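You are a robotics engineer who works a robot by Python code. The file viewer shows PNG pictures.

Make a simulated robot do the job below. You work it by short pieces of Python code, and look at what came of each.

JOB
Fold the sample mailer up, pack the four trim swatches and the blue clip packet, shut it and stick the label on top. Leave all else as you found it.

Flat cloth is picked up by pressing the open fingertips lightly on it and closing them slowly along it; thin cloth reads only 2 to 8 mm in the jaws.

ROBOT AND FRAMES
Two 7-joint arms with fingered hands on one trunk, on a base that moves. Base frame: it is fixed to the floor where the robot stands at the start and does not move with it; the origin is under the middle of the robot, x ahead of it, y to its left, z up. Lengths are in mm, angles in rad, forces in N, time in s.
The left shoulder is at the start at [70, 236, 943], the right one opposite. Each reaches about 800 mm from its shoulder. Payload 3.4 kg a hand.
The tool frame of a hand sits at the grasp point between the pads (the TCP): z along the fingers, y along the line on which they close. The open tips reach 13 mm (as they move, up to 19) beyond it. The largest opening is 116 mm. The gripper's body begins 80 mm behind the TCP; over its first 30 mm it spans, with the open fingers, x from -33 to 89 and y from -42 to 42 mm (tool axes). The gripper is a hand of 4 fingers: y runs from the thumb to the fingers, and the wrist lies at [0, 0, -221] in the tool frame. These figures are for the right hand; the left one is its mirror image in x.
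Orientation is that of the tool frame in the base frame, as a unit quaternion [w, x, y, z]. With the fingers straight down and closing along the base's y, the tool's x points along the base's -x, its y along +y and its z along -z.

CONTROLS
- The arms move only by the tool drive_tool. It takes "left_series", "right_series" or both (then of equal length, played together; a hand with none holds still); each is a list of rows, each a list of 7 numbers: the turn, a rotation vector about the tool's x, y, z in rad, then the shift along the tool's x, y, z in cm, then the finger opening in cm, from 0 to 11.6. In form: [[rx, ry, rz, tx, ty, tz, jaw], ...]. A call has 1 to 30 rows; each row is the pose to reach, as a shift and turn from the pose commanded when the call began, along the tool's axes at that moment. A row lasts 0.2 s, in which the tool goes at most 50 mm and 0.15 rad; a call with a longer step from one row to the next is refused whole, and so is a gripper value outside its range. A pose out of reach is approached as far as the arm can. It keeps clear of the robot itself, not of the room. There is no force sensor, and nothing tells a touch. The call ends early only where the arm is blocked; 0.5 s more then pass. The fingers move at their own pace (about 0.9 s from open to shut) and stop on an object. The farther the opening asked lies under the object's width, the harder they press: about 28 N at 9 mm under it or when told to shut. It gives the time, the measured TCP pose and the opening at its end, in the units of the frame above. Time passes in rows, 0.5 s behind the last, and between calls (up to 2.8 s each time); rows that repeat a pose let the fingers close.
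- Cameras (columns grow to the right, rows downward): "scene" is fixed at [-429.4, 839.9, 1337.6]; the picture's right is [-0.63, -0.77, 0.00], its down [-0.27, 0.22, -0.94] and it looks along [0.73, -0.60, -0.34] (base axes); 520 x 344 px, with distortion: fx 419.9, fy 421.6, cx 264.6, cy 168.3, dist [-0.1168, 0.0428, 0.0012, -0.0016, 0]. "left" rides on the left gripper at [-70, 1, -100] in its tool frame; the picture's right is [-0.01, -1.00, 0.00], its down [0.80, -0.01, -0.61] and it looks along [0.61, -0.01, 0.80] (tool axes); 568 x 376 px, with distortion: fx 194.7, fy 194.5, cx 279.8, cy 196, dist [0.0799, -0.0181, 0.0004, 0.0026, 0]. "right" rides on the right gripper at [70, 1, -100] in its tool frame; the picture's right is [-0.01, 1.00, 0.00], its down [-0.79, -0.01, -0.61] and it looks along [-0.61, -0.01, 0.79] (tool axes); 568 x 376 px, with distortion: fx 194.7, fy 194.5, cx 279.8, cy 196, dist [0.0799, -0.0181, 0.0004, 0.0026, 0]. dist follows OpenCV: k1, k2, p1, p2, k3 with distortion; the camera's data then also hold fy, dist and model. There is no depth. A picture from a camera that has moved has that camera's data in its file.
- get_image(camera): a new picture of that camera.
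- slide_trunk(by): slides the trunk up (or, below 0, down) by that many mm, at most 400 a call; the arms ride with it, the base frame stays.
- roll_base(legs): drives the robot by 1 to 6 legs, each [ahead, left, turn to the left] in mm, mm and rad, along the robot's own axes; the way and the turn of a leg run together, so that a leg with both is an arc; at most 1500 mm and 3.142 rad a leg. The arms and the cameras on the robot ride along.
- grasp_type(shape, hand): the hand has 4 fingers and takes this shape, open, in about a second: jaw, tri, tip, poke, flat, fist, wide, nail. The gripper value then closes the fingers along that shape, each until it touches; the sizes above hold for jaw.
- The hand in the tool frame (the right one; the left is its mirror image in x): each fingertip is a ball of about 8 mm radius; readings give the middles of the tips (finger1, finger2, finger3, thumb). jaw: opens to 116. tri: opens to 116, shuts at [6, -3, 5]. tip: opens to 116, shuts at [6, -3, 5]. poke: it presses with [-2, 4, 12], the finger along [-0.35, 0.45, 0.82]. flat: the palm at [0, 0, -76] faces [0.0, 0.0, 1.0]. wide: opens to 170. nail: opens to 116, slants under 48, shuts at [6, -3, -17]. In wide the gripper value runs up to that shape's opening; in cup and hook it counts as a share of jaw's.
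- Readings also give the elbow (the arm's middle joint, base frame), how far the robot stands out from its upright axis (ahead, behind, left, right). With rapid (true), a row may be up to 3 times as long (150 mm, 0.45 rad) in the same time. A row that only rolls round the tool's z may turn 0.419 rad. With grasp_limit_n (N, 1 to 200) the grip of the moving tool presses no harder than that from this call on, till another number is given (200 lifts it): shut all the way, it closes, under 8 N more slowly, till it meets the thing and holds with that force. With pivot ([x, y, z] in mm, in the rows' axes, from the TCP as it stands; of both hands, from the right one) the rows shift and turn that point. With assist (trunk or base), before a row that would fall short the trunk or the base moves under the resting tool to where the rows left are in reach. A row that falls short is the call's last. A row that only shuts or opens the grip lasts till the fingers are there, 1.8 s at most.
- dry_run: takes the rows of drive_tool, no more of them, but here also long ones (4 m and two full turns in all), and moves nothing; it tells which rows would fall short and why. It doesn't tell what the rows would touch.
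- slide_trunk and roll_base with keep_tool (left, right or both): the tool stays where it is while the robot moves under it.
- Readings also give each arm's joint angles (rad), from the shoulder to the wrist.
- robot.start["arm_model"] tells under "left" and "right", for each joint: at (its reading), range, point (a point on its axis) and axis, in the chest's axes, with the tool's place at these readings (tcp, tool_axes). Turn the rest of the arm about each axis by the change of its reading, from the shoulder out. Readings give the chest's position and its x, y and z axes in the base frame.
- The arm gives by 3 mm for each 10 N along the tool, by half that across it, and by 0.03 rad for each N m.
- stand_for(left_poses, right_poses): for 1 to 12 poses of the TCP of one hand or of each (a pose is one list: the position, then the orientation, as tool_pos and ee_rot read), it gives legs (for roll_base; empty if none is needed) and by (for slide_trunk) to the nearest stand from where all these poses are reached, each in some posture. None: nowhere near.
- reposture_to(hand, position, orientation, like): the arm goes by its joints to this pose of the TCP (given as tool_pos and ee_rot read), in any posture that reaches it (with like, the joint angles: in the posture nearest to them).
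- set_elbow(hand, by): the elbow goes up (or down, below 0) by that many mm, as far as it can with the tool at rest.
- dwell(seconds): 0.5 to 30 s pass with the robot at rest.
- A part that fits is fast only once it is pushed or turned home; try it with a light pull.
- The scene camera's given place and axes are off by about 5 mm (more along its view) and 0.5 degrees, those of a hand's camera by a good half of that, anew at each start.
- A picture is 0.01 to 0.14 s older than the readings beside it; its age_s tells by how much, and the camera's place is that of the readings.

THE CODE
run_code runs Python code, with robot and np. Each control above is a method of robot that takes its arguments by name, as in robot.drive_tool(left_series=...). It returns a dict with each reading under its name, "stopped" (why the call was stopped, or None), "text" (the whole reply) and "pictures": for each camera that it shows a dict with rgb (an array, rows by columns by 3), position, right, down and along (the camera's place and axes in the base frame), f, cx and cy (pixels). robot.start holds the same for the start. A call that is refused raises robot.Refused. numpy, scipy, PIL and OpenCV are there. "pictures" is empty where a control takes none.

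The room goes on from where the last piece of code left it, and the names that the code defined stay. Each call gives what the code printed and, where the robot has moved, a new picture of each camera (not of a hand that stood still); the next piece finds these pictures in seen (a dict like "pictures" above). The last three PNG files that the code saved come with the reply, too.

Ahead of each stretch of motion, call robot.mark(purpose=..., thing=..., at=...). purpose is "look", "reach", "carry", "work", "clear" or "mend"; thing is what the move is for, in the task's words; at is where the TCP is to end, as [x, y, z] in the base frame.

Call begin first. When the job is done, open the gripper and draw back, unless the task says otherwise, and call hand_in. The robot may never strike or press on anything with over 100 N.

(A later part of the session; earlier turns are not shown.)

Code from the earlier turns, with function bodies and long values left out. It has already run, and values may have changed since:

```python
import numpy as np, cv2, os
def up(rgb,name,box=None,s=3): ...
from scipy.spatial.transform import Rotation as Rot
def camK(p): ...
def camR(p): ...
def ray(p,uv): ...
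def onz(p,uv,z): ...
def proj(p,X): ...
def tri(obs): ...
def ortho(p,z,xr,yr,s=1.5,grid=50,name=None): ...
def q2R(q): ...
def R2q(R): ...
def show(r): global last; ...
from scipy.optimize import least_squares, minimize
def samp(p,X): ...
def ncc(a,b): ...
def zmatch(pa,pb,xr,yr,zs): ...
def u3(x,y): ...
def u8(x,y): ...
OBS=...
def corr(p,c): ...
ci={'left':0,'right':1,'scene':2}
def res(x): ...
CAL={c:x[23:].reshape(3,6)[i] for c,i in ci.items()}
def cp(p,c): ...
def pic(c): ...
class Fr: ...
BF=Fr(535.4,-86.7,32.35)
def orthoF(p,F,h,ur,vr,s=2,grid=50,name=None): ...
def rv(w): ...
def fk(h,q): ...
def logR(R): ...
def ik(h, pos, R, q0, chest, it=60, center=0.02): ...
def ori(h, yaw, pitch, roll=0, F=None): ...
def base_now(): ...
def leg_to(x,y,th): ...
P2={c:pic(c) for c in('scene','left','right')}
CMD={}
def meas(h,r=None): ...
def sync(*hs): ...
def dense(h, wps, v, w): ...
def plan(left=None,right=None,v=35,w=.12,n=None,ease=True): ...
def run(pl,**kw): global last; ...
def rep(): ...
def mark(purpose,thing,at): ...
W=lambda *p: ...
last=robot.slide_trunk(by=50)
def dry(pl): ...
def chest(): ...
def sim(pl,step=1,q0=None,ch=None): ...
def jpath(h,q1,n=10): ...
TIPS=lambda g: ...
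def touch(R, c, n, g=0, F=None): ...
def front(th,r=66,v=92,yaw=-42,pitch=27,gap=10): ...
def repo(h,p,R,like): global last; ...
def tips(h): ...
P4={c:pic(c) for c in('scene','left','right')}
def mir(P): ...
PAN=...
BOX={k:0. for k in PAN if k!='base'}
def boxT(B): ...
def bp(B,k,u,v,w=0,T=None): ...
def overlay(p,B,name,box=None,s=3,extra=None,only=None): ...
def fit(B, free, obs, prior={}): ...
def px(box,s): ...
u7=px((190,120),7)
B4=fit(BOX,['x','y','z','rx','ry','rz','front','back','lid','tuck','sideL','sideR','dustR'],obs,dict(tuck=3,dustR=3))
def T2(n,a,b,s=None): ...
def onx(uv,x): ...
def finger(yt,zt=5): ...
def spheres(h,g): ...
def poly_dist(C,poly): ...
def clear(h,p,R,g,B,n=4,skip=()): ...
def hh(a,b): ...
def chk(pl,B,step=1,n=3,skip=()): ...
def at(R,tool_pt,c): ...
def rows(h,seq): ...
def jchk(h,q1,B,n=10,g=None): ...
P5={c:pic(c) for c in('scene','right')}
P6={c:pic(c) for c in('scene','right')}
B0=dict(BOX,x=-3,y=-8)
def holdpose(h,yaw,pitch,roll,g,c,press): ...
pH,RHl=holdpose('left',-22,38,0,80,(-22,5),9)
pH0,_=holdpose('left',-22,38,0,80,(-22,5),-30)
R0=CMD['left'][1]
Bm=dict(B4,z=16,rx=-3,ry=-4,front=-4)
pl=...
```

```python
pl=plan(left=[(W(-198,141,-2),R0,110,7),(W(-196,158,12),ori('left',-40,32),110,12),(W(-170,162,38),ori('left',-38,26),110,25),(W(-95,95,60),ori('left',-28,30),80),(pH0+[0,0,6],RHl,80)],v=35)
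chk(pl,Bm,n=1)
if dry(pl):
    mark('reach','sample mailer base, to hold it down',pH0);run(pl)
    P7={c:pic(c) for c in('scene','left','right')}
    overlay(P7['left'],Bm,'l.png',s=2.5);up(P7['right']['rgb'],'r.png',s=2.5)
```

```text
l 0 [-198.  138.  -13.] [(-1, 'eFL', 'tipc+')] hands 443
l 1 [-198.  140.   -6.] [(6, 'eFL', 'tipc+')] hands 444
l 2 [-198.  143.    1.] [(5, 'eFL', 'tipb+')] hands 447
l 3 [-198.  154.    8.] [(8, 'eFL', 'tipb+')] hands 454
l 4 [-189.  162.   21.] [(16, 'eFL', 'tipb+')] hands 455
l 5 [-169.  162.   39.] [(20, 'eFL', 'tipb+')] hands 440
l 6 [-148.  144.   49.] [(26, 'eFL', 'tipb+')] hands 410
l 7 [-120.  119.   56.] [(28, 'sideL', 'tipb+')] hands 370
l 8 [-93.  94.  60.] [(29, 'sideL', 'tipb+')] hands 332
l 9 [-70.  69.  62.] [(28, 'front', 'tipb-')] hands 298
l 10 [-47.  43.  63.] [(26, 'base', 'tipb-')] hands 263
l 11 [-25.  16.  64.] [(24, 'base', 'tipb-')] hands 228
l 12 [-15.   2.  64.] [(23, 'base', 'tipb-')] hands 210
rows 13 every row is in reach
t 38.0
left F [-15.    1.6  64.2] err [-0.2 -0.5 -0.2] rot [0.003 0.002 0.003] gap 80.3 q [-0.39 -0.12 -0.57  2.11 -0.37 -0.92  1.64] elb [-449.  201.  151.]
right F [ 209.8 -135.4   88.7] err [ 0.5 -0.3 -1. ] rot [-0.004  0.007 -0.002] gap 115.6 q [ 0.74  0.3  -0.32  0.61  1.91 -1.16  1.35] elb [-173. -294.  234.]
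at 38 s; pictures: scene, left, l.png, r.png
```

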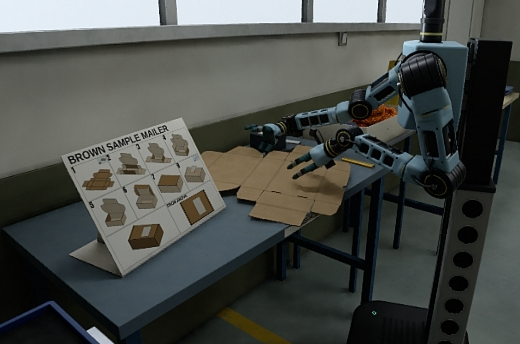

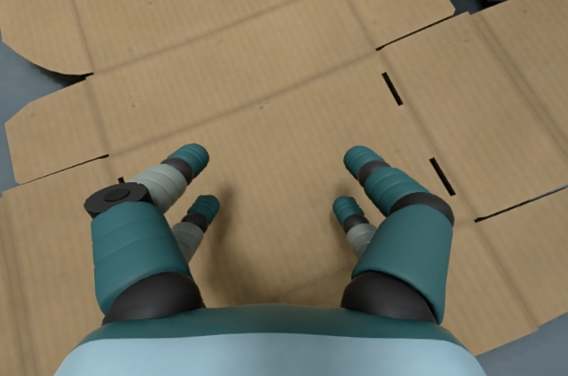

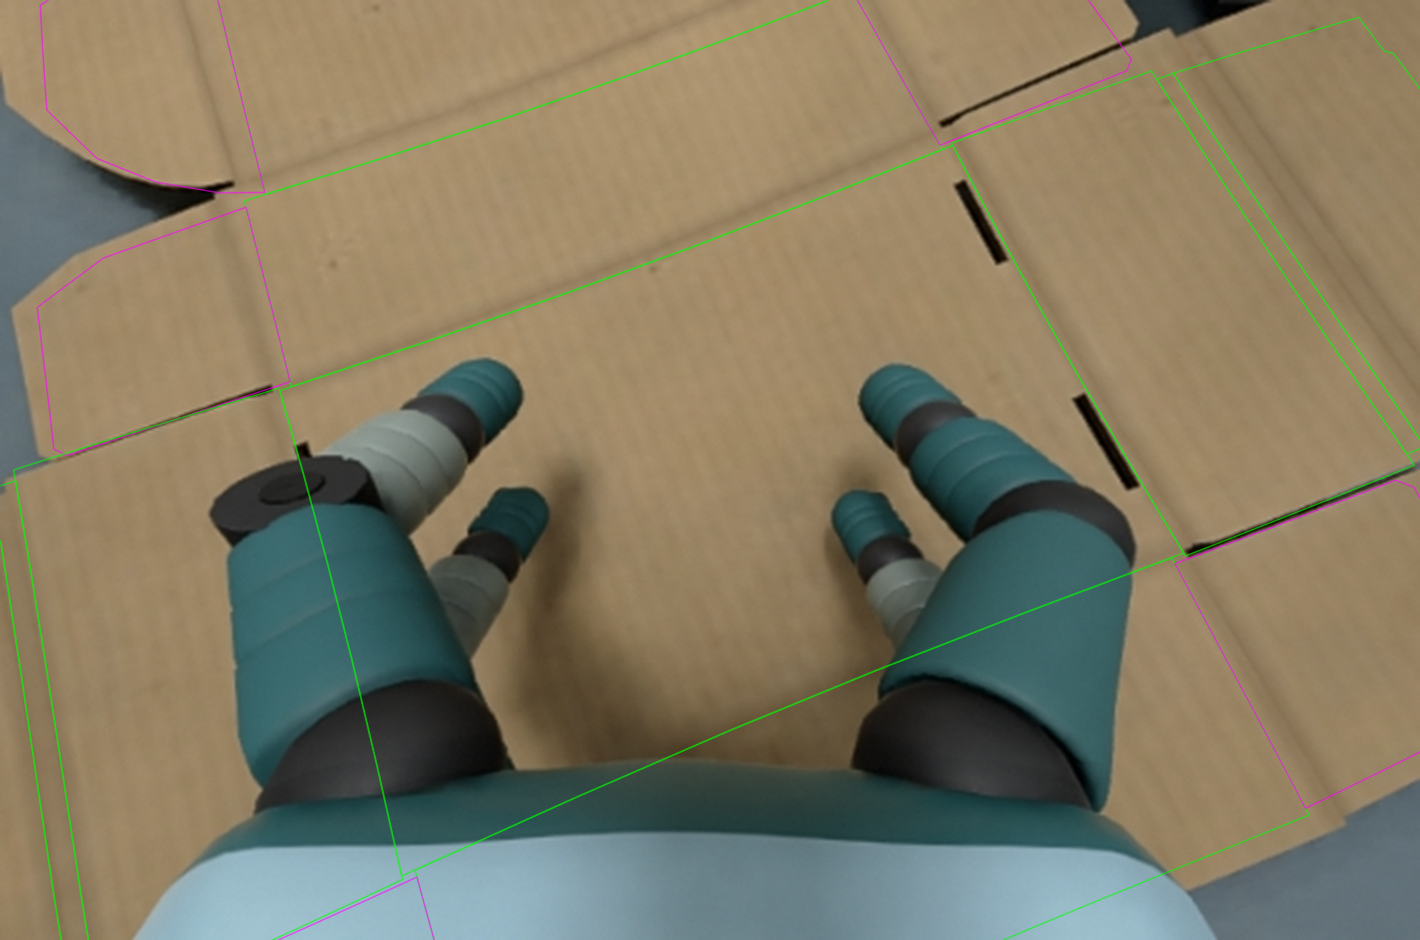

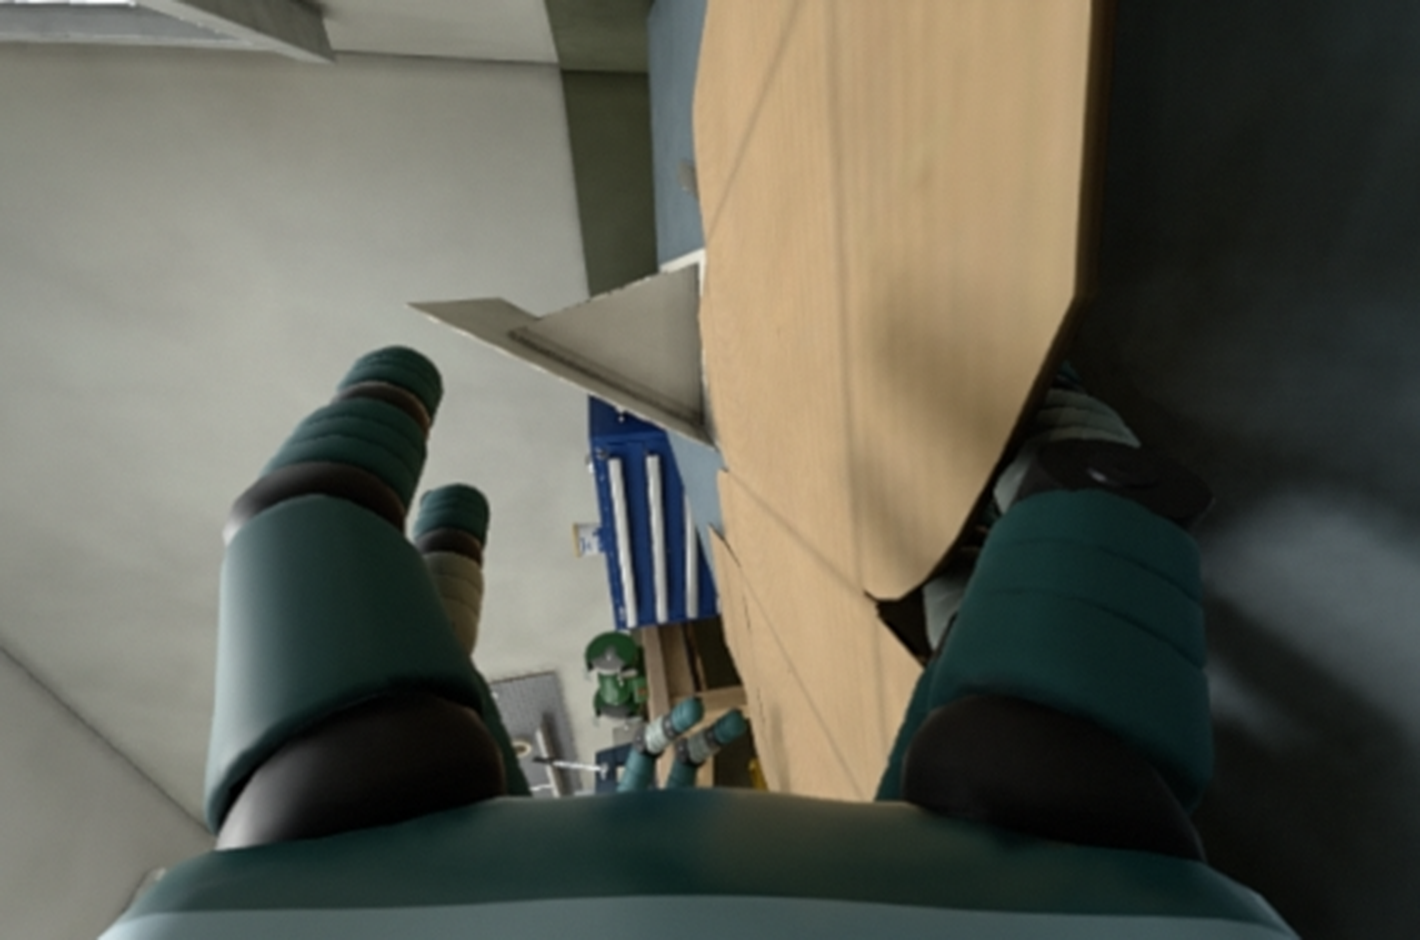

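```python
u25=px((0,0),2.5);Ll=P7['left'];Rr=P7['right']
obs=[(Ll,('base',84,129),u25(271,388)),(Ll,('base',84,-129),u25(942,124)),(Ll,('base',-83,-129),u25(1187,550)),(Ll,('base',60,-124.5),u25(961,182)),(Ll,('base',27,-124.5),u25(1002,263)),(Ll,('base',-27,-124.5),u25(1079,396)),(Ll,('base',-59,-124.5),u25(1133,488)),(Ll,('lid',165,119),u25(233,184)),(Ll,('eBL',146,205),u25(12,311)),(Ll,('front',-163,-127),u25(1346,824)),(Ll,('sideR',83,-214),u25(1170,29)),(Ll,('eBR',88,-205),u25(1139,22)),(Rr,('lid',165,-119),u25(866,595)),(Rr,('dustR',238,-194),u25(1076,297))]
B7=fit(Bm,['x','y','z','rx','ry','rz','front','back','lid','sideR','eBR','dustR'],obs,dict(lid=2,dustR=4,eBR=5))
print(clear('right',*meas('right'),116,B7,6))
def pivot_frame(B,k):
    return boxT(B)[k]
def lidpose(th,r,vt,yaw,lag,g,B,pitch=8,off=0):
    # right hand: outer (+y) tips on the lid's outer face, wall angle th; hand's roll lags
    b=dict(B,back=th,lid=0);Rk,tk=boxT(b)['lid'];R=ori('right',yaw,pitch,90-th+lag)
    T=np.array([[19,g/2+8,5],[-19,g/2+8,5]])@R.T@BF.R;n=Rk[:,2];m=T.mean(0);m=m+n*((T@n).max()-m@n)
    c=Rk@np.array([82+r,vt,-2.6-8-off])+tk
    return BF.w(c-m),R,g
Bf=dict(BOX,x=B7['x']-1,y=B7['y'],rz=B7['rz'])
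for th,yaw,lag,g,pit in[(15,66,13,116,9),(25,70,15,116,6),(40,74,15,90,6),(60,80,15,60,6),(80,85,15,50,8),(100,88,15,44,10),(118,90,15,44,10)]:
    p,R,g=lidpose(th,128,-132,yaw,lag,g,Bf,pit);q,e,a,Pj=ik('right',p,R,last['right_joint angles'],chest())
    print(th,BF.l(p).round(),clear('right',p,R,g,dict(Bf,back=th),5),q.round(1),round(e),hh((pH,RHl,80),(p,R,g)))
```

```text
{'x': -4.0, 'y': -6.7, 'z': 19.9, 'rx': -4.1, 'ry': -4.3, 'rz': 1.2, 'front': -0.5, 'back': -1.0, 'lid': 0.2, 'sideR': 0.6, 'eBR': 1.6, 'dustR': 1.8} res [1.  0.2 0.7 1.  0.1 1.2 0.6 1.9 0.1 0.1 0.1 1.3 1.8 4.7]
[(-1, 'dustR', 'midc+'), (0, 'eBR', 'knub+'), (13, 'lid', 'tipb+'), (15, 'label', 'wrist'), (15, 'table', 'tipb+'), (22, 'back', 'disb+')]
15 [ 207. -128.   87.] [(-10, 'dustR', 'midc+'), (1, 'lid', 'tipb+'), (5, 'label', 'wrist'), (9, 'eBR', 'knub+'), (13, 'table', 'tipb+')] [ 0.8  0.2 -0.   0.4  1.6 -1.3  1.2] 0 (204, 'tipc-', 'knub+')
25 [ 191. -129.  108.] [(-10, 'dustR', 'midc+'), (2, 'lid', 'tipb+'), (12, 'eBR', 'knub+'), (12, 'label', 'wrist'), (20, 'back', 'disb+')] [ 0.8  0.2 -0.   0.5  1.7 -1.4  1.1] 0 (202, 'tipc-', 'tipb+')
40 [ 165. -128.  121.] [(-8, 'dustR', 'midb+'), (4, 'lid', 'tipb+'), (12, 'eBR', 'knub+'), (21, 'back', 'disb+'), (28, 'label', 'wrist')] [ 0.7  0.3 -0.1  0.8  1.8 -1.4  1. ] 0 (189, 'tipc-', 'tipb-')
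60 [ 129. -133.  132.] [(0, 'dustR', 'tipb+'), (6, 'lid', 'tipb+'), (19, 'eBR', 'knub+'), (21, 'back', 'tipb+'), (43, 'label', 'wrist')] [ 0.6  0.3 -0.2  0.9  1.9 -1.5  0.7] 0 (157, 'tipc-', 'tipb-')
80 [  86. -137.  139.] [(0, 'dustR', 'tipb+'), (9, 'lid', 'tipb+'), (22, 'back', 'tipb+'), (24, 'eBR', 'tipb+'), (66, 'label', 'wrist')] [ 0.5  0.4 -0.2  1.1  1.9 -1.5  0.4] 0 (132, 'tipc-', 'tipb-')
100 [  42. -141.  133.] [(0, 'dustR', 'tipb+'), (10, 'lid', 'tipb+'), (22, 'back', 'tipb+'), (24, 'eBR', 'tipb+'), (81, 'tuck', 'tipc-')] [ 0.3  0.5 -0.2  1.3  2.  -1.5  0.1] 0 (108, 'midc-', 'tipb-')
118 [   3. -144.  115.] [(0, 'dustR', 'tipb+'), (10, 'lid', 'tipb+'), (22, 'back', 'tipb+'), (24, 'eBR', 'tipb+'), (78, 'sideR', 'knub-')] [ 0.2  0.6 -0.2  1.4  2.  -1.5 -0.2] 0 (91, 'midc-', 'tipb-')
at 38 s; pictures: none, as the robot has not moved
```

```python
def lidrow(th,g=None,B=None,off=0):
    yaw=np.interp(th,[15,25,40,60,80,100,120],[65,69,74,80,85,88,90]);lag=np.interp(th,[15,25],[13,15]);pit=np.interp(th,[15,25,60,100],[10,7,6,10])
    return lidpose(th,128,-130,yaw,lag,g,B or Bf,pit,off)
Ls=plan(left=[(pH,RHl,80)],n=7)['left'];Rs=plan(right=[lidrow(16,116)],n=7)['right']
for th,g in[(20,116),(25,116),(31,110),(37,102),(43,94),(48,88),(51,84)]: Rs.append(lidrow(th,g));Ls.append(Ls[-1])
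pl={'left':Ls,'right':Rs}
if dry(pl):
    mark('work','sample mailer back wall and lid',Rs[-1][0]);run(pl);print(tips('left'),tips('right'))
    P8={c:pic(c) for c in('scene','left','right')}
    overlay(P8['left'],dict(Bf,back=51),'l.png',s=2.5);overlay(P8['scene'],dict(Bf,back=51),'s.png',(170,70,400,250),6)
```

```text
rows 14 every row is in reach
t 41.3
left F [-15.6   1.7  27. ] err [-0.8 -0.4  7.6] rot [-0.002 -0.01   0.006] gap 80.1 q [-0.4  -0.11 -0.54  2.   -0.36 -0.78  1.66] elb [-449.  204.  150.]
right F [ 143.7 -126.3  133.7] err [1.2 0.8 1.4] rot [0.003 0.006 0.002] gap 82.4 q [ 0.6   0.39 -0.3   0.92  1.97 -1.36  0.86] elb [-204. -320.  217.]
[[ 16.3  40.4  38.5]
 [ -5.   48.9   9.6]
 [-40.4 -40.3   8.7]
 [-19.  -49.2  39.3]] [[ 188.4 -134.4  102.6]
 [ 161.5 -136.8   74.4]
 [ 102.5 -108.3  162.8]
 [ 132.1 -113.3  184.6]]
at 41 s; pictures: scene, right, left, l.png, s.png
```

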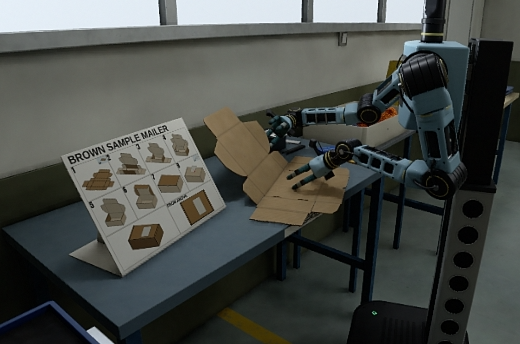

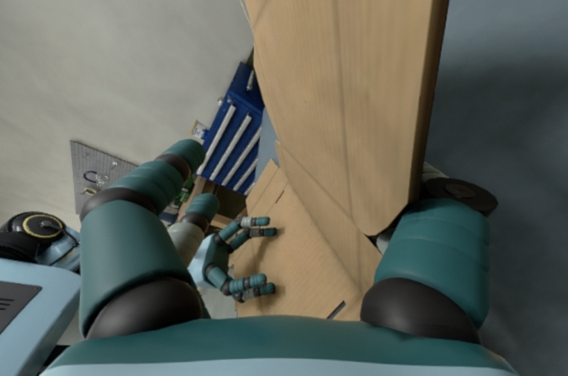

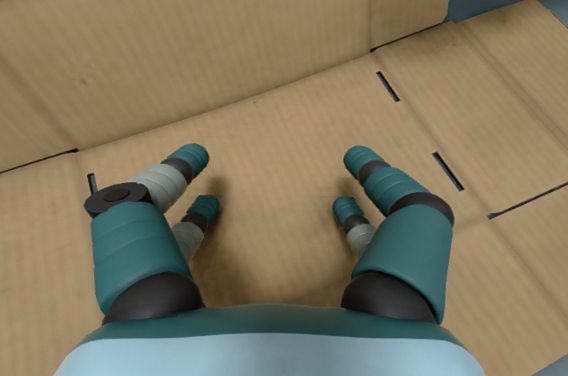

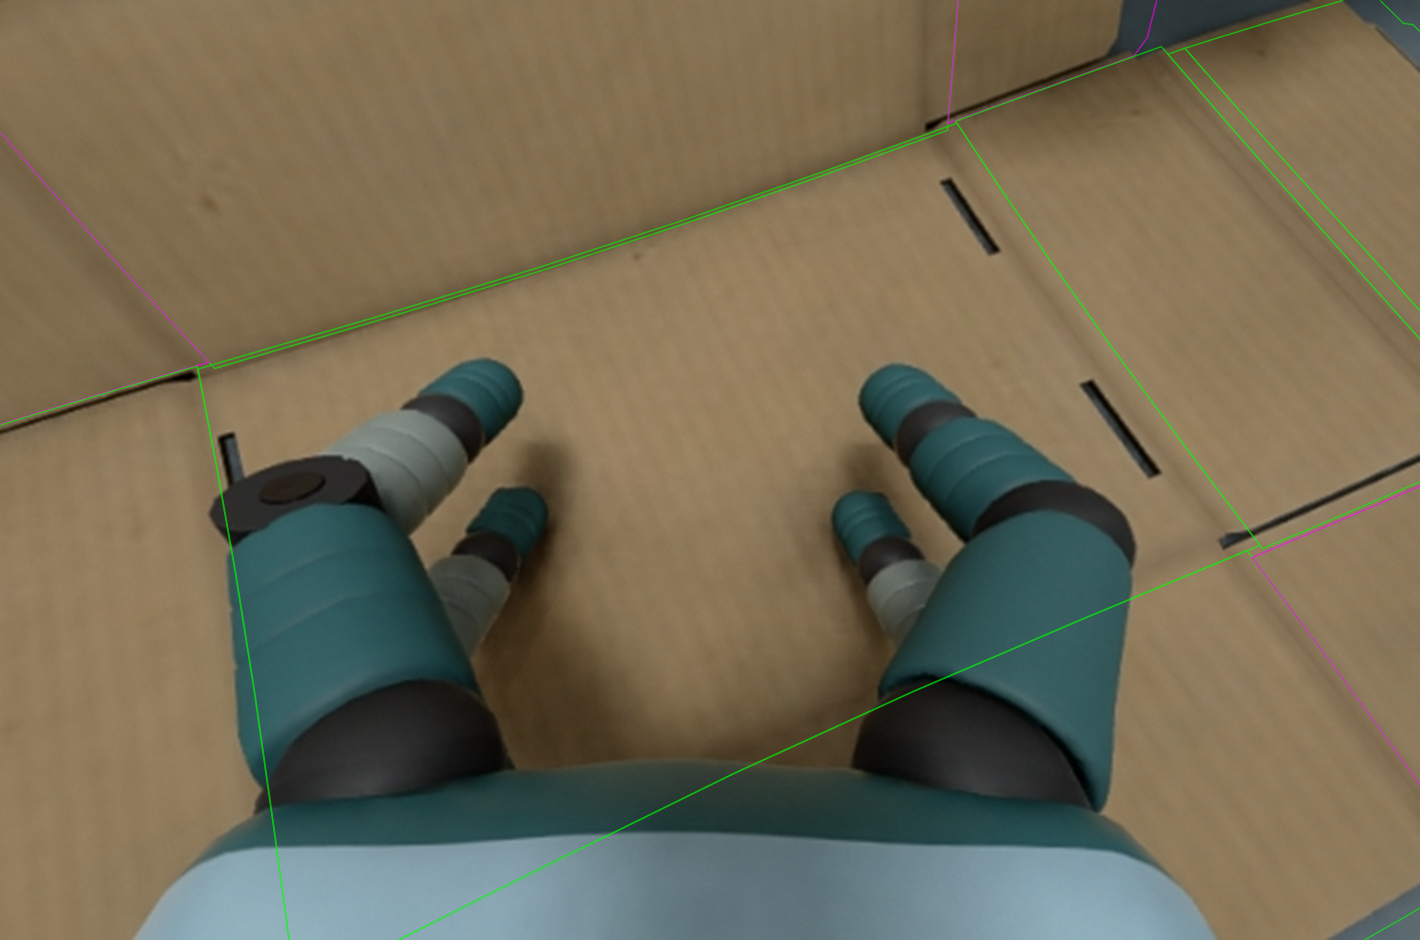

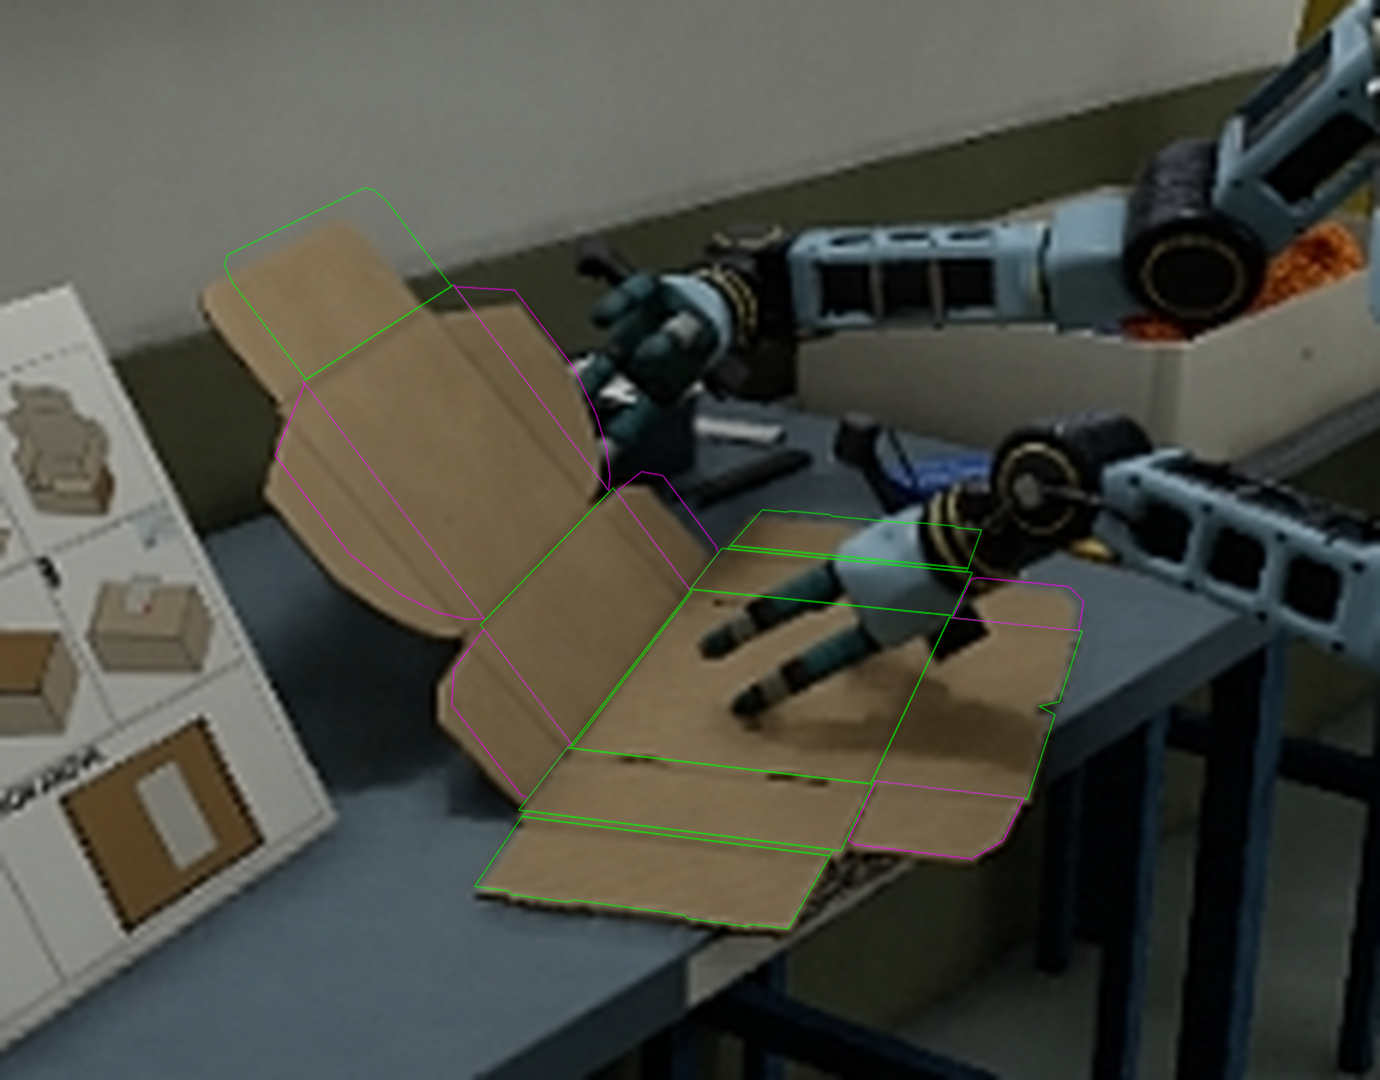

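```python
u6=px((170,70),6);Ll=P8['left'];Rr=P8['right'];S=P8['scene']
obs=[(Ll,('base',84,129),u25(194,375)),(Ll,('base',84,-129),u25(928,126)),(Ll,('base',-83,-129),u25(1223,542)),(Ll,('base',60,-124.5),u25(946,180)),(Ll,('base',27,-124.5),u25(994,252)),(Ll,('base',-27,-124.5),u25(1086,382)),(Ll,('base',-59,-124.5),u25(1155,474)),(Ll,('base',60,124.5),u25(227,435)),(Ll,('eBR',88,-205),u25(1116,40)),
(Rr,('lid',165,-119),(366,235)),(S,('lid',324,119),u6(280,408)),(S,('lid',324,-119),u6(425,308)),(S,('dustR',300,-193),u6(527,305)),(S,('dustL',300,193),u6(265,488)),(S,('eBL',146,205),u6(436,714)),(S,('lid',165,119),u6(470,630)),(S,('tuck',399,110),u6(199,297)),(S,('tuck',399,-110),u6(345,219))]
B8=fit(dict(Bf,back=45),['x','y','z','rx','ry','rz','back','lid','tuck','eBR','dustR'],obs,dict(tuck=2,rx=1,ry=1))
print(clear('right',*meas('right'),82,B8,4))
```

```text
{'x': -3.8, 'y': -4.6, 'z': -1.1, 'rx': 0.7, 'ry': -0.4, 'rz': 2.6, 'back': 37.5, 'lid': 13.4, 'tuck': -0.9, 'eBR': 1.8, 'dustR': 28.0} res [ 0.9  0.7  1.2  0.8  1.1  1.3  0.8  0.4  1.  16.1  0.1  0.7  2.6  1.7
  2.   2.5  0.7  0.1]
[(-9, 'dustR', 'midb+'), (11, 'lid', 'tipc+'), (24, 'eBR', 'knub+'), (28, 'back', 'tipb+')]
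at 41 s; pictures: none, as the robot has not moved
```

```python
def uncorr(p,c):
    q=dict(p);R=Rot.from_rotvec(c[:3]).as_matrix().T@camR(p);q['right'],q['down'],q['along']=R;q['position']=np.array(p['position'])-np.array(c[3:])@R;return q
CAL0=dict(CAL)
up(P2['left']['rgb'],'a.png',(110,0,460,180),4.3)
overlay(P8['right'],B8,'r.png',s=2.5)
```

```text
at 41 s; pictures: a.png, r.png
```

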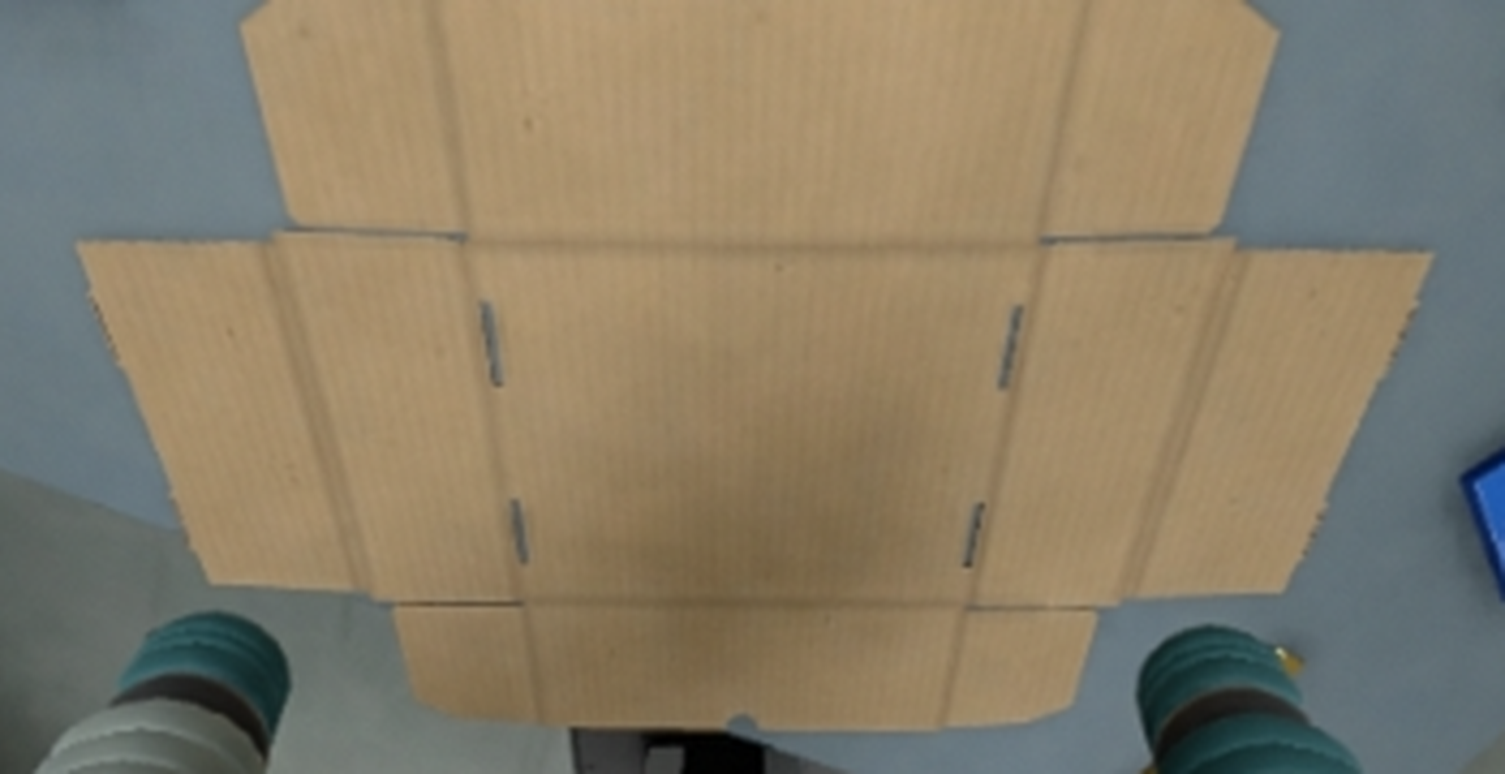

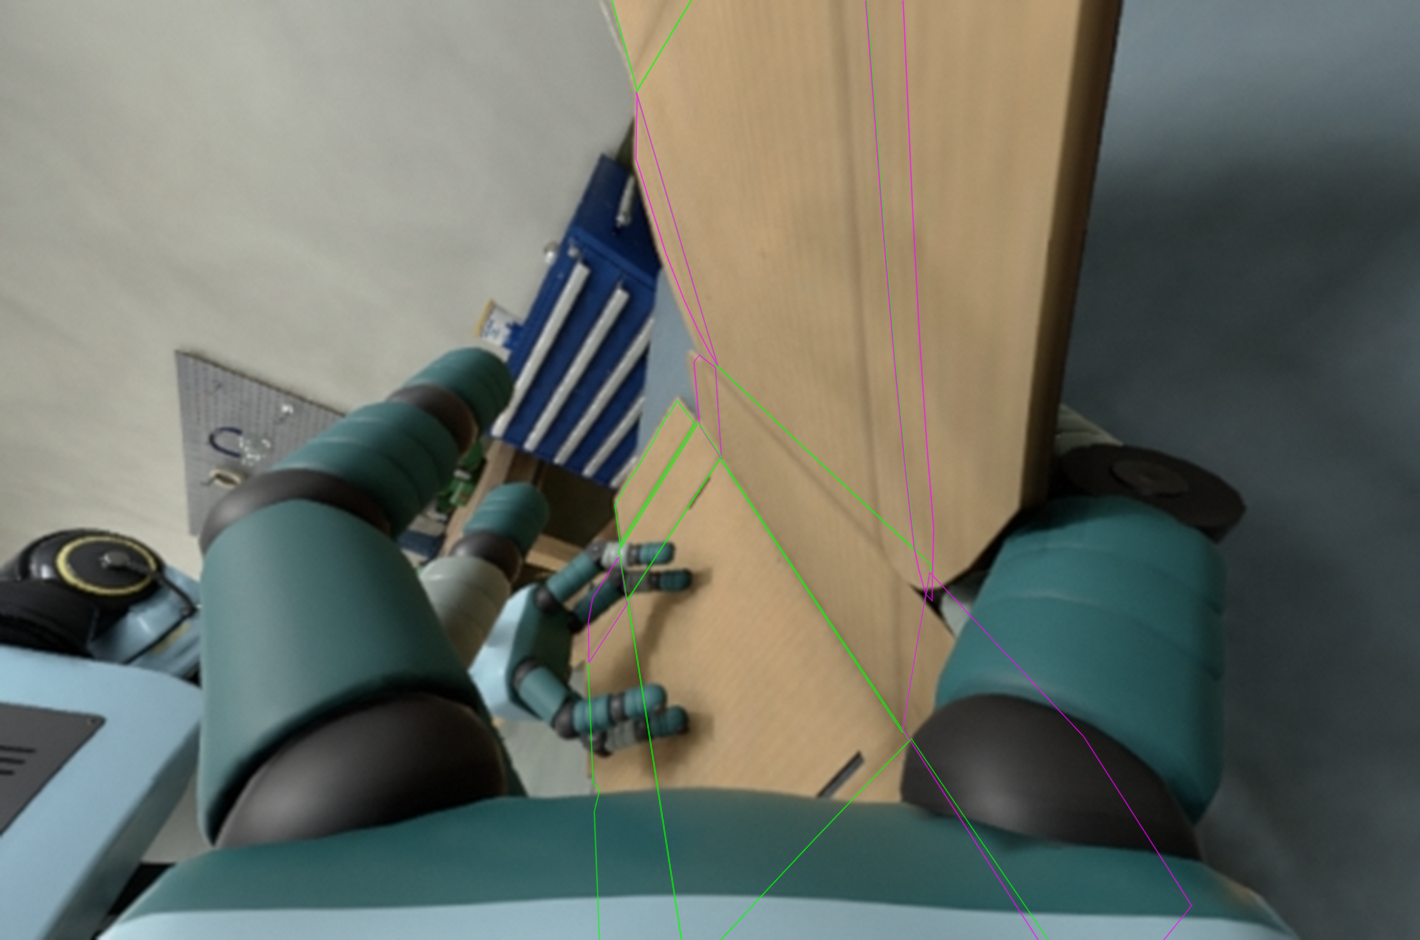

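```python
NM=dict(A=('base',-83,129),B=('base',84,129),C=('base',-83,-129),D=('base',84,-129),E=('inL',76,302),F=('inL',-76,302),G=('inR',-76,-302),H=('inR',76,-302),I=('eFR',-146,-205),J=('eBL',146,205),K=('eFL',-146,205))
RAW=lambda p,c:uncorr(p,CAL0[c])
F0=[(c,p,NM[n],uv) for c,p,o in OBS for n,uv in o.items()]
u43=px((110,0),4.3);pl2=RAW(P2['left'],'left');pr2=RAW(P2['right'],'right')
F0+=[('left',pl2,NM[n],u43(*uv)) for n,uv in dict(A=(523,604),B=(466,238),C=(968,607),D=(1042,242),E=(77,241),F=(210,584),G=(1284,592),H=(1434,253),J=(240,22)).items()]
F0+=[('left',pl2,k,u43(*uv)) for k,uv in[(('eBR',146,-205),(1280,32)),(('base',60,124.5),(486,302)),(('base',27,124.5),(497,386)),(('base',60,-124.5),(1018,307)),(('base',27,-124.5),(1003,389)),(('base',-27,-124.5),(980,504)),(('base',-59,-124.5),(967,567))]]
F0+=[('right',pr2,k,u3(*uv)) for k,uv in[(NM['A'],(1603,229)),(NM['B'],(1448,457)),(NM['C'],(1201,249)),(NM['D'],(1130,468)),(NM['G'],(955,272)),(NM['H'],(937,464)),(NM['E'],(1682,441)),(NM['I'],(1121,139)),(('dustR',300,-193),(1018,636)),(('eBR',146,-205),(1031,526)),(('lid',165,-119),(1112,546))]]
def conv(obs,Pd): 
    o=[]
    for p,k,uv in obs:
        c=[c for c in Pd if Pd[c] is p][0];o.append((c,RAW(p,c),k,uv))
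    return o
F8=conv([o for o in obs],P8)+conv([(P8['right'],('base',60,-124.5),u25(860,758)),(P8['right'],('inL',76,302),u25(678,396))],P8)
Ll=P7['left'];Rr=P7['right']
F7=conv([(Ll,('base',84,129),u25(271,388)),(Ll,('base',84,-129),u25(942,124)),(Ll,('base',-83,-129),u25(1187,550)),(Ll,('base',60,-124.5),u25(961,182)),(Ll,('base',27,-124.5),u25(1002,263)),(Ll,('base',-27,-124.5),u25(1079,396)),(Ll,('base',-59,-124.5),u25(1133,488)),(Ll,('lid',165,119),u25(233,184)),(Ll,('eBL',146,205),u25(12,311)),(Ll,('eBR',88,-205),u25(1139,22)),(Rr,('lid',165,-119),u25(866,595)),(Rr,('dustR',238,-194),u25(1076,297))],P7)
S=P4['scene'];Rr=P4['right'];R5=P5['right']
F4=conv([(S,('base',-83,129),u7(872,548)),(S,('base',84,129),u7(520,478)),(S,('inL',76,302),u7(408,660)),(S,('inL',-76,302),u7(770,740)),(S,('inR',76,-302),u7(762,155)),(S,('inR',-76,-302),u7(1008,198)),(S,('dustR',300,-193),u7(345,175)),(S,('lid',165,-119),u7(515,243)),(S,('lid',165,119),u7(356,450)),(S,('tuck',399,-110),u7(112,207)),
(Rr,('base',84,-129),u25(670,263)),(Rr,('base',-83,-129),u25(1171,225)),(Rr,('lid',165,-119),u25(425,291)),(Rr,('base',60,-124.5),u25(737,273)),(Rr,('base',27,-124.5),u25(834,267)),(Rr,('base',-27,-124.5),u25(990,255)),(Rr,('base',-59,-124.5),u25(1091,247)),(Rr,('inL',76,302),u25(706,750))],P4)
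F4+=conv([(R5,('lid',165,-119),u25(818,422)),(R5,('base',84,-129),u25(832,577)),(R5,('dustR',238,-194),u25(970,233)),(R5,('dustR',300,-193),u25(993,1)),(R5,('base',60,-124.5),u25(827,611)),(R5,('base',27,-124.5),u25(830,660)),(R5,('inL',76,302),u25(597,459)),(R5,('inR',76,-302),u25(1208,803))],P5)
FR=[(dict(BOX,z=2.),dict(x=9,y=9,z=.7,rz=3),F0),(B4,dict(x=9,y=9,z=9,rx=5,ry=5,rz=3,back=5,lid=3,tuck=1,sideL=4,sideR=4,dustR=1),F4),(B7,dict(x=9,y=9,z=9,rx=5,ry=5,rz=3,back=5,lid=3,eBR=5,dustR=5),F7),(dict(B8,z=2.5,rx=0,ry=0,lid=3,dustR=10),dict(x=9,y=9,z=1,rx=.5,ry=1,rz=3,back=20,lid=8,tuck=1,eBR=3,dustR=15),F8)]
def sym(k): 
    return (k[1],abs(k[2])) if k[0] not in('base','inL','inR','eFL','eFR','eBL','eBR') else (abs(k[1]),abs(k[2]))
keys=sorted({sym(o[2]) for f in FR for o in f[2]})
def gres(x,det=False):
    C=x[:18].reshape(3,6);dk=x[18:18+2*len(keys)].reshape(-1,2);i=18+dk.size;r=[];Bs=[];E=[]
    for B,fr,ob in FR:
        b=dict(B);b.update(zip(fr,x[i:i+len(fr)]));i+=len(fr);r+=[(b[k]-B[k])/s for k,s in fr.items()];T=boxT(b);Bs.append(b);cc={}
        for c,p,k,uv in ob:
            if id(p) not in cc: cc[id(p)]=corr(p,C[ci[c]])
            d=dk[keys.index(sym(k))];e=proj(cc[id(p)],BF.w(bp(b,k[0],k[1]+d[0]*np.sign(k[1]),k[2]+d[1]*np.sign(k[2]),T=T)))[0]-uv;r+=list(e/.7);E.append(np.abs(e).max())
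    r+=list((C[:2,:3]/0.005).ravel())+list((C[:2,3:]/2.5).ravel())+list(C[2,:3]/0.007)+list(C[2,3:]/[4,4,8])+list(dk.ravel()/2)
    return (C,dk,Bs,E) if det else np.array(r)
x0=np.r_[np.ravel([CAL0[c] for c in ci]),np.zeros(2*len(keys)),[f[0][k] for f in FR for k in f[1]]]
s=least_squares(gres,x0,loss='soft_l1',x_scale='jac',max_nfev=40);C,dk,Bs,E=gres(s.x,True)
np.set_printoptions(suppress=True,linewidth=160)
print(C.round(4));print({k:tuple(d.round(1)) for k,d in zip(keys,dk)});print(np.round(E,1))
for b,f in zip(Bs,FR): print({k:round(float(b[k]),1) for k in f[1]})
```

```text
[[-0.0009 -0.0012  0.0068  4.1816  0.8241 -4.3829]
 [ 0.0132  0.0061 -0.0014 -0.5662 -0.5215  1.6442]
 [-0.0017  0.0033  0.0027 -1.6846 -5.3527 -5.6238]]
{(27, 124.5): (np.float64(-0.2), np.float64(0.1)), (59, 124.5): (np.float64(1.3), np.float64(0.3)), (60, 124.5): (np.float64(0.1), np.float64(0.2)), (76, 302): (np.float64(-0.2), np.float64(-0.6)), (83, 129): (np.float64(0.9), np.float64(0.1)), (84, 129): (np.float64(-0.6), np.float64(0.3)), (88, 205): (np.float64(0.5), np.float64(-0.2)), (146, 205): (np.float64(1.2), np.float64(-0.3)), (165, 119): (np.float64(2.3), np.float64(2.9)), (238, 194): (np.float64(-1.9), np.float64(0.5)), (300, 193): (np.float64(-6.7), np.float64(0.9)), (324, 119): (np.float64(0.2), np.float64(0.2)), (399, 110): (np.float64(-0.4), np.float64(-0.0))}
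[ 0.3  0.4  0.6  0.4  0.2  0.2  0.9  0.5  0.3  0.2  0.5  0.3  0.3  0.7  0.9  1.1  0.5  0.8  0.3  0.5  0.5  0.3  0.1  1.6  0.1  0.3  0.3  0.6  0.7  0.6  0.3
  0.3  0.4  0.4  0.8  0.4  1.1  0.3  0.7  0.5  0.   0.5  0.2  0.2  0.3  0.4  0.2  0.6  0.5  0.5  0.1  0.6  0.2  0.3  0.1  0.1  0.4  0.3  0.2  0.3  0.6  0.7
  0.4  0.7  0.2  1.4  0.6  0.7  0.9  0.5  0.8  0.3  0.   0.6  8.6  8.5  0.3  0.7  0.5  0.5  0.2  0.7  0.9  0.2  0.3  0.2  0.2  1.3  0.6  1.   0.1  0.2  0.4
  0.2  0.7 76.6  0.7  0.8  0.1  0.4  0.4  0.3  0.4  1.1  0.5  0.   0.1  0.   0.5  0.7  0.3  0.3  0.7  0.4  0.4  0.2  0.  17.2  0.3  0.2  0.9  0.6  1.   1.5
  0.5  0.1  1.1  0.7]
{'x': 2.1, 'y': -2.8, 'z': 1.9, 'rz': -0.0}
{'x': -3.7, 'y': -7.9, 'z': 28.7, 'rx': -5.1, 'ry': -4.0, 'rz': 0.8, 'back': -2.2, 'lid': -1.0, 'tuck': 0.9, 'sideL': 1.9, 'sideR': -13.2, 'dustR': -0.3}
{'x': -4.8, 'y': -9.4, 'z': 22.5, 'rx': -3.8, 'ry': -4.9, 'rz': 1.5, 'back': -1.9, 'lid': 0.3, 'eBR': 1.6, 'dustR': 3.2}
{'x': -4.1, 'y': -5.4, 'z': 2.2, 'rx': 0.6, 'ry': -0.3, 'rz': 2.5, 'back': 38.6, 'lid': 10.8, 'tuck': -1.1, 'eBR': 1.7, 'dustR': 21.0}
at 41 s; pictures: none, as the robot has not moved
```

```python
F4[-1]=F4[-1][:3]+(u25(1390,913),)
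i=[j for j,o in enumerate(F8) if o[0]=='right' and o[2][0]=='lid'][0];F8[i]=F8[i][:3]+(u25(897,566),)
s=least_squares(gres,x0,loss='soft_l1',x_scale='jac',max_nfev=60);C,dk,Bs,E=gres(s.x,True)
print(C.round(4));print({k:tuple(map(float,d.round(1))) for k,d in zip(keys,dk)});print(np.round(E,1)[70:])
for b,f in zip(Bs,FR): print({k:round(float(b[k]),1) for k in f[1]})
for c in ci: CAL[c]=C[ci[c]]
B8=Bs[3];P8={c:pic(c) for c in('scene','left','right')}
overlay(P8['right'],B8,'r.png',s=2.5);overlay(P8['scene'],B8,'s.png',(170,70,400,250),6)
print(clear('right',*meas('right'),82,B8,4))
```

```text
[[-0.0006 -0.0011  0.0055  3.6834  0.6455 -4.2541]
 [ 0.012   0.0055 -0.0025 -1.0266 -0.8648  2.146 ]
 [-0.0047  0.0016 -0.0002 -3.851  -1.7795 -8.8307]]
{(27, 124.5): (-0.2, -0.1), (59, 124.5): (1.3, 0.1), (60, 124.5): (0.1, -0.0), (76, 302): (-0.2, 0.4), (83, 129): (0.8, 0.0), (84, 129): (-0.5, 0.2), (88, 205): (0.4, -0.2), (146, 205): (1.3, -0.1), (165, 119): (2.2, 2.3), (238, 194): (-1.8, -0.2), (300, 193): (-7.5, 0.5), (324, 119): (0.1, 0.2), (399, 110): (-0.4, -0.1)}
[0.4 0.3 0.2 0.5 0.6 0.7 0.2 1.  0.4 0.5 0.5 0.3 0.3 0.2 0.1 0.  0.3 0.9 0.3 0.7 0.4 0.1 0.5 0.8 0.8 0.1 0.8 0.8 0.3 0.5 0.5 0.4 0.5 0.5 0.4 0.  0.3 0.1 0.5
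 0.7 0.1 0.2 0.4 0.3 0.5 0.2 0.  6.9 0.4 0.3 1.  0.4 1.  0.5 0.4 0.2 1.2 0.3]
{'x': 1.9, 'y': -2.7, 'z': 1.4, 'rz': -0.1}
{'x': -2.9, 'y': -8.6, 'z': 28.5, 'rx': -5.3, 'ry': -4.4, 'rz': 0.6, 'back': -2.8, 'lid': -0.3, 'tuck': 0.8, 'sideL': 2.0, 'sideR': -0.8, 'dustR': -0.0}
{'x': -4.5, 'y': -8.9, 'z': 22.5, 'rx': -3.9, 'ry': -4.9, 'rz': 1.5, 'back': -1.8, 'lid': -0.2, 'eBR': 1.5, 'dustR': 3.3}
{'x': -3.7, 'y': -4.6, 'z': 2.2, 'rx': 0.4, 'ry': -0.3, 'rz': 2.3, 'back': 42.7, 'lid': 5.6, 'tuck': -0.8, 'eBR': 1.1, 'dustR': 19.8}
[(-9, 'dustR', 'disb+'), (6, 'lid', 'tipb+'), (17, 'eBR', 'knub+'), (21, 'back', 'tipb+')]
at 41 s; pictures: r.png, s.png
```

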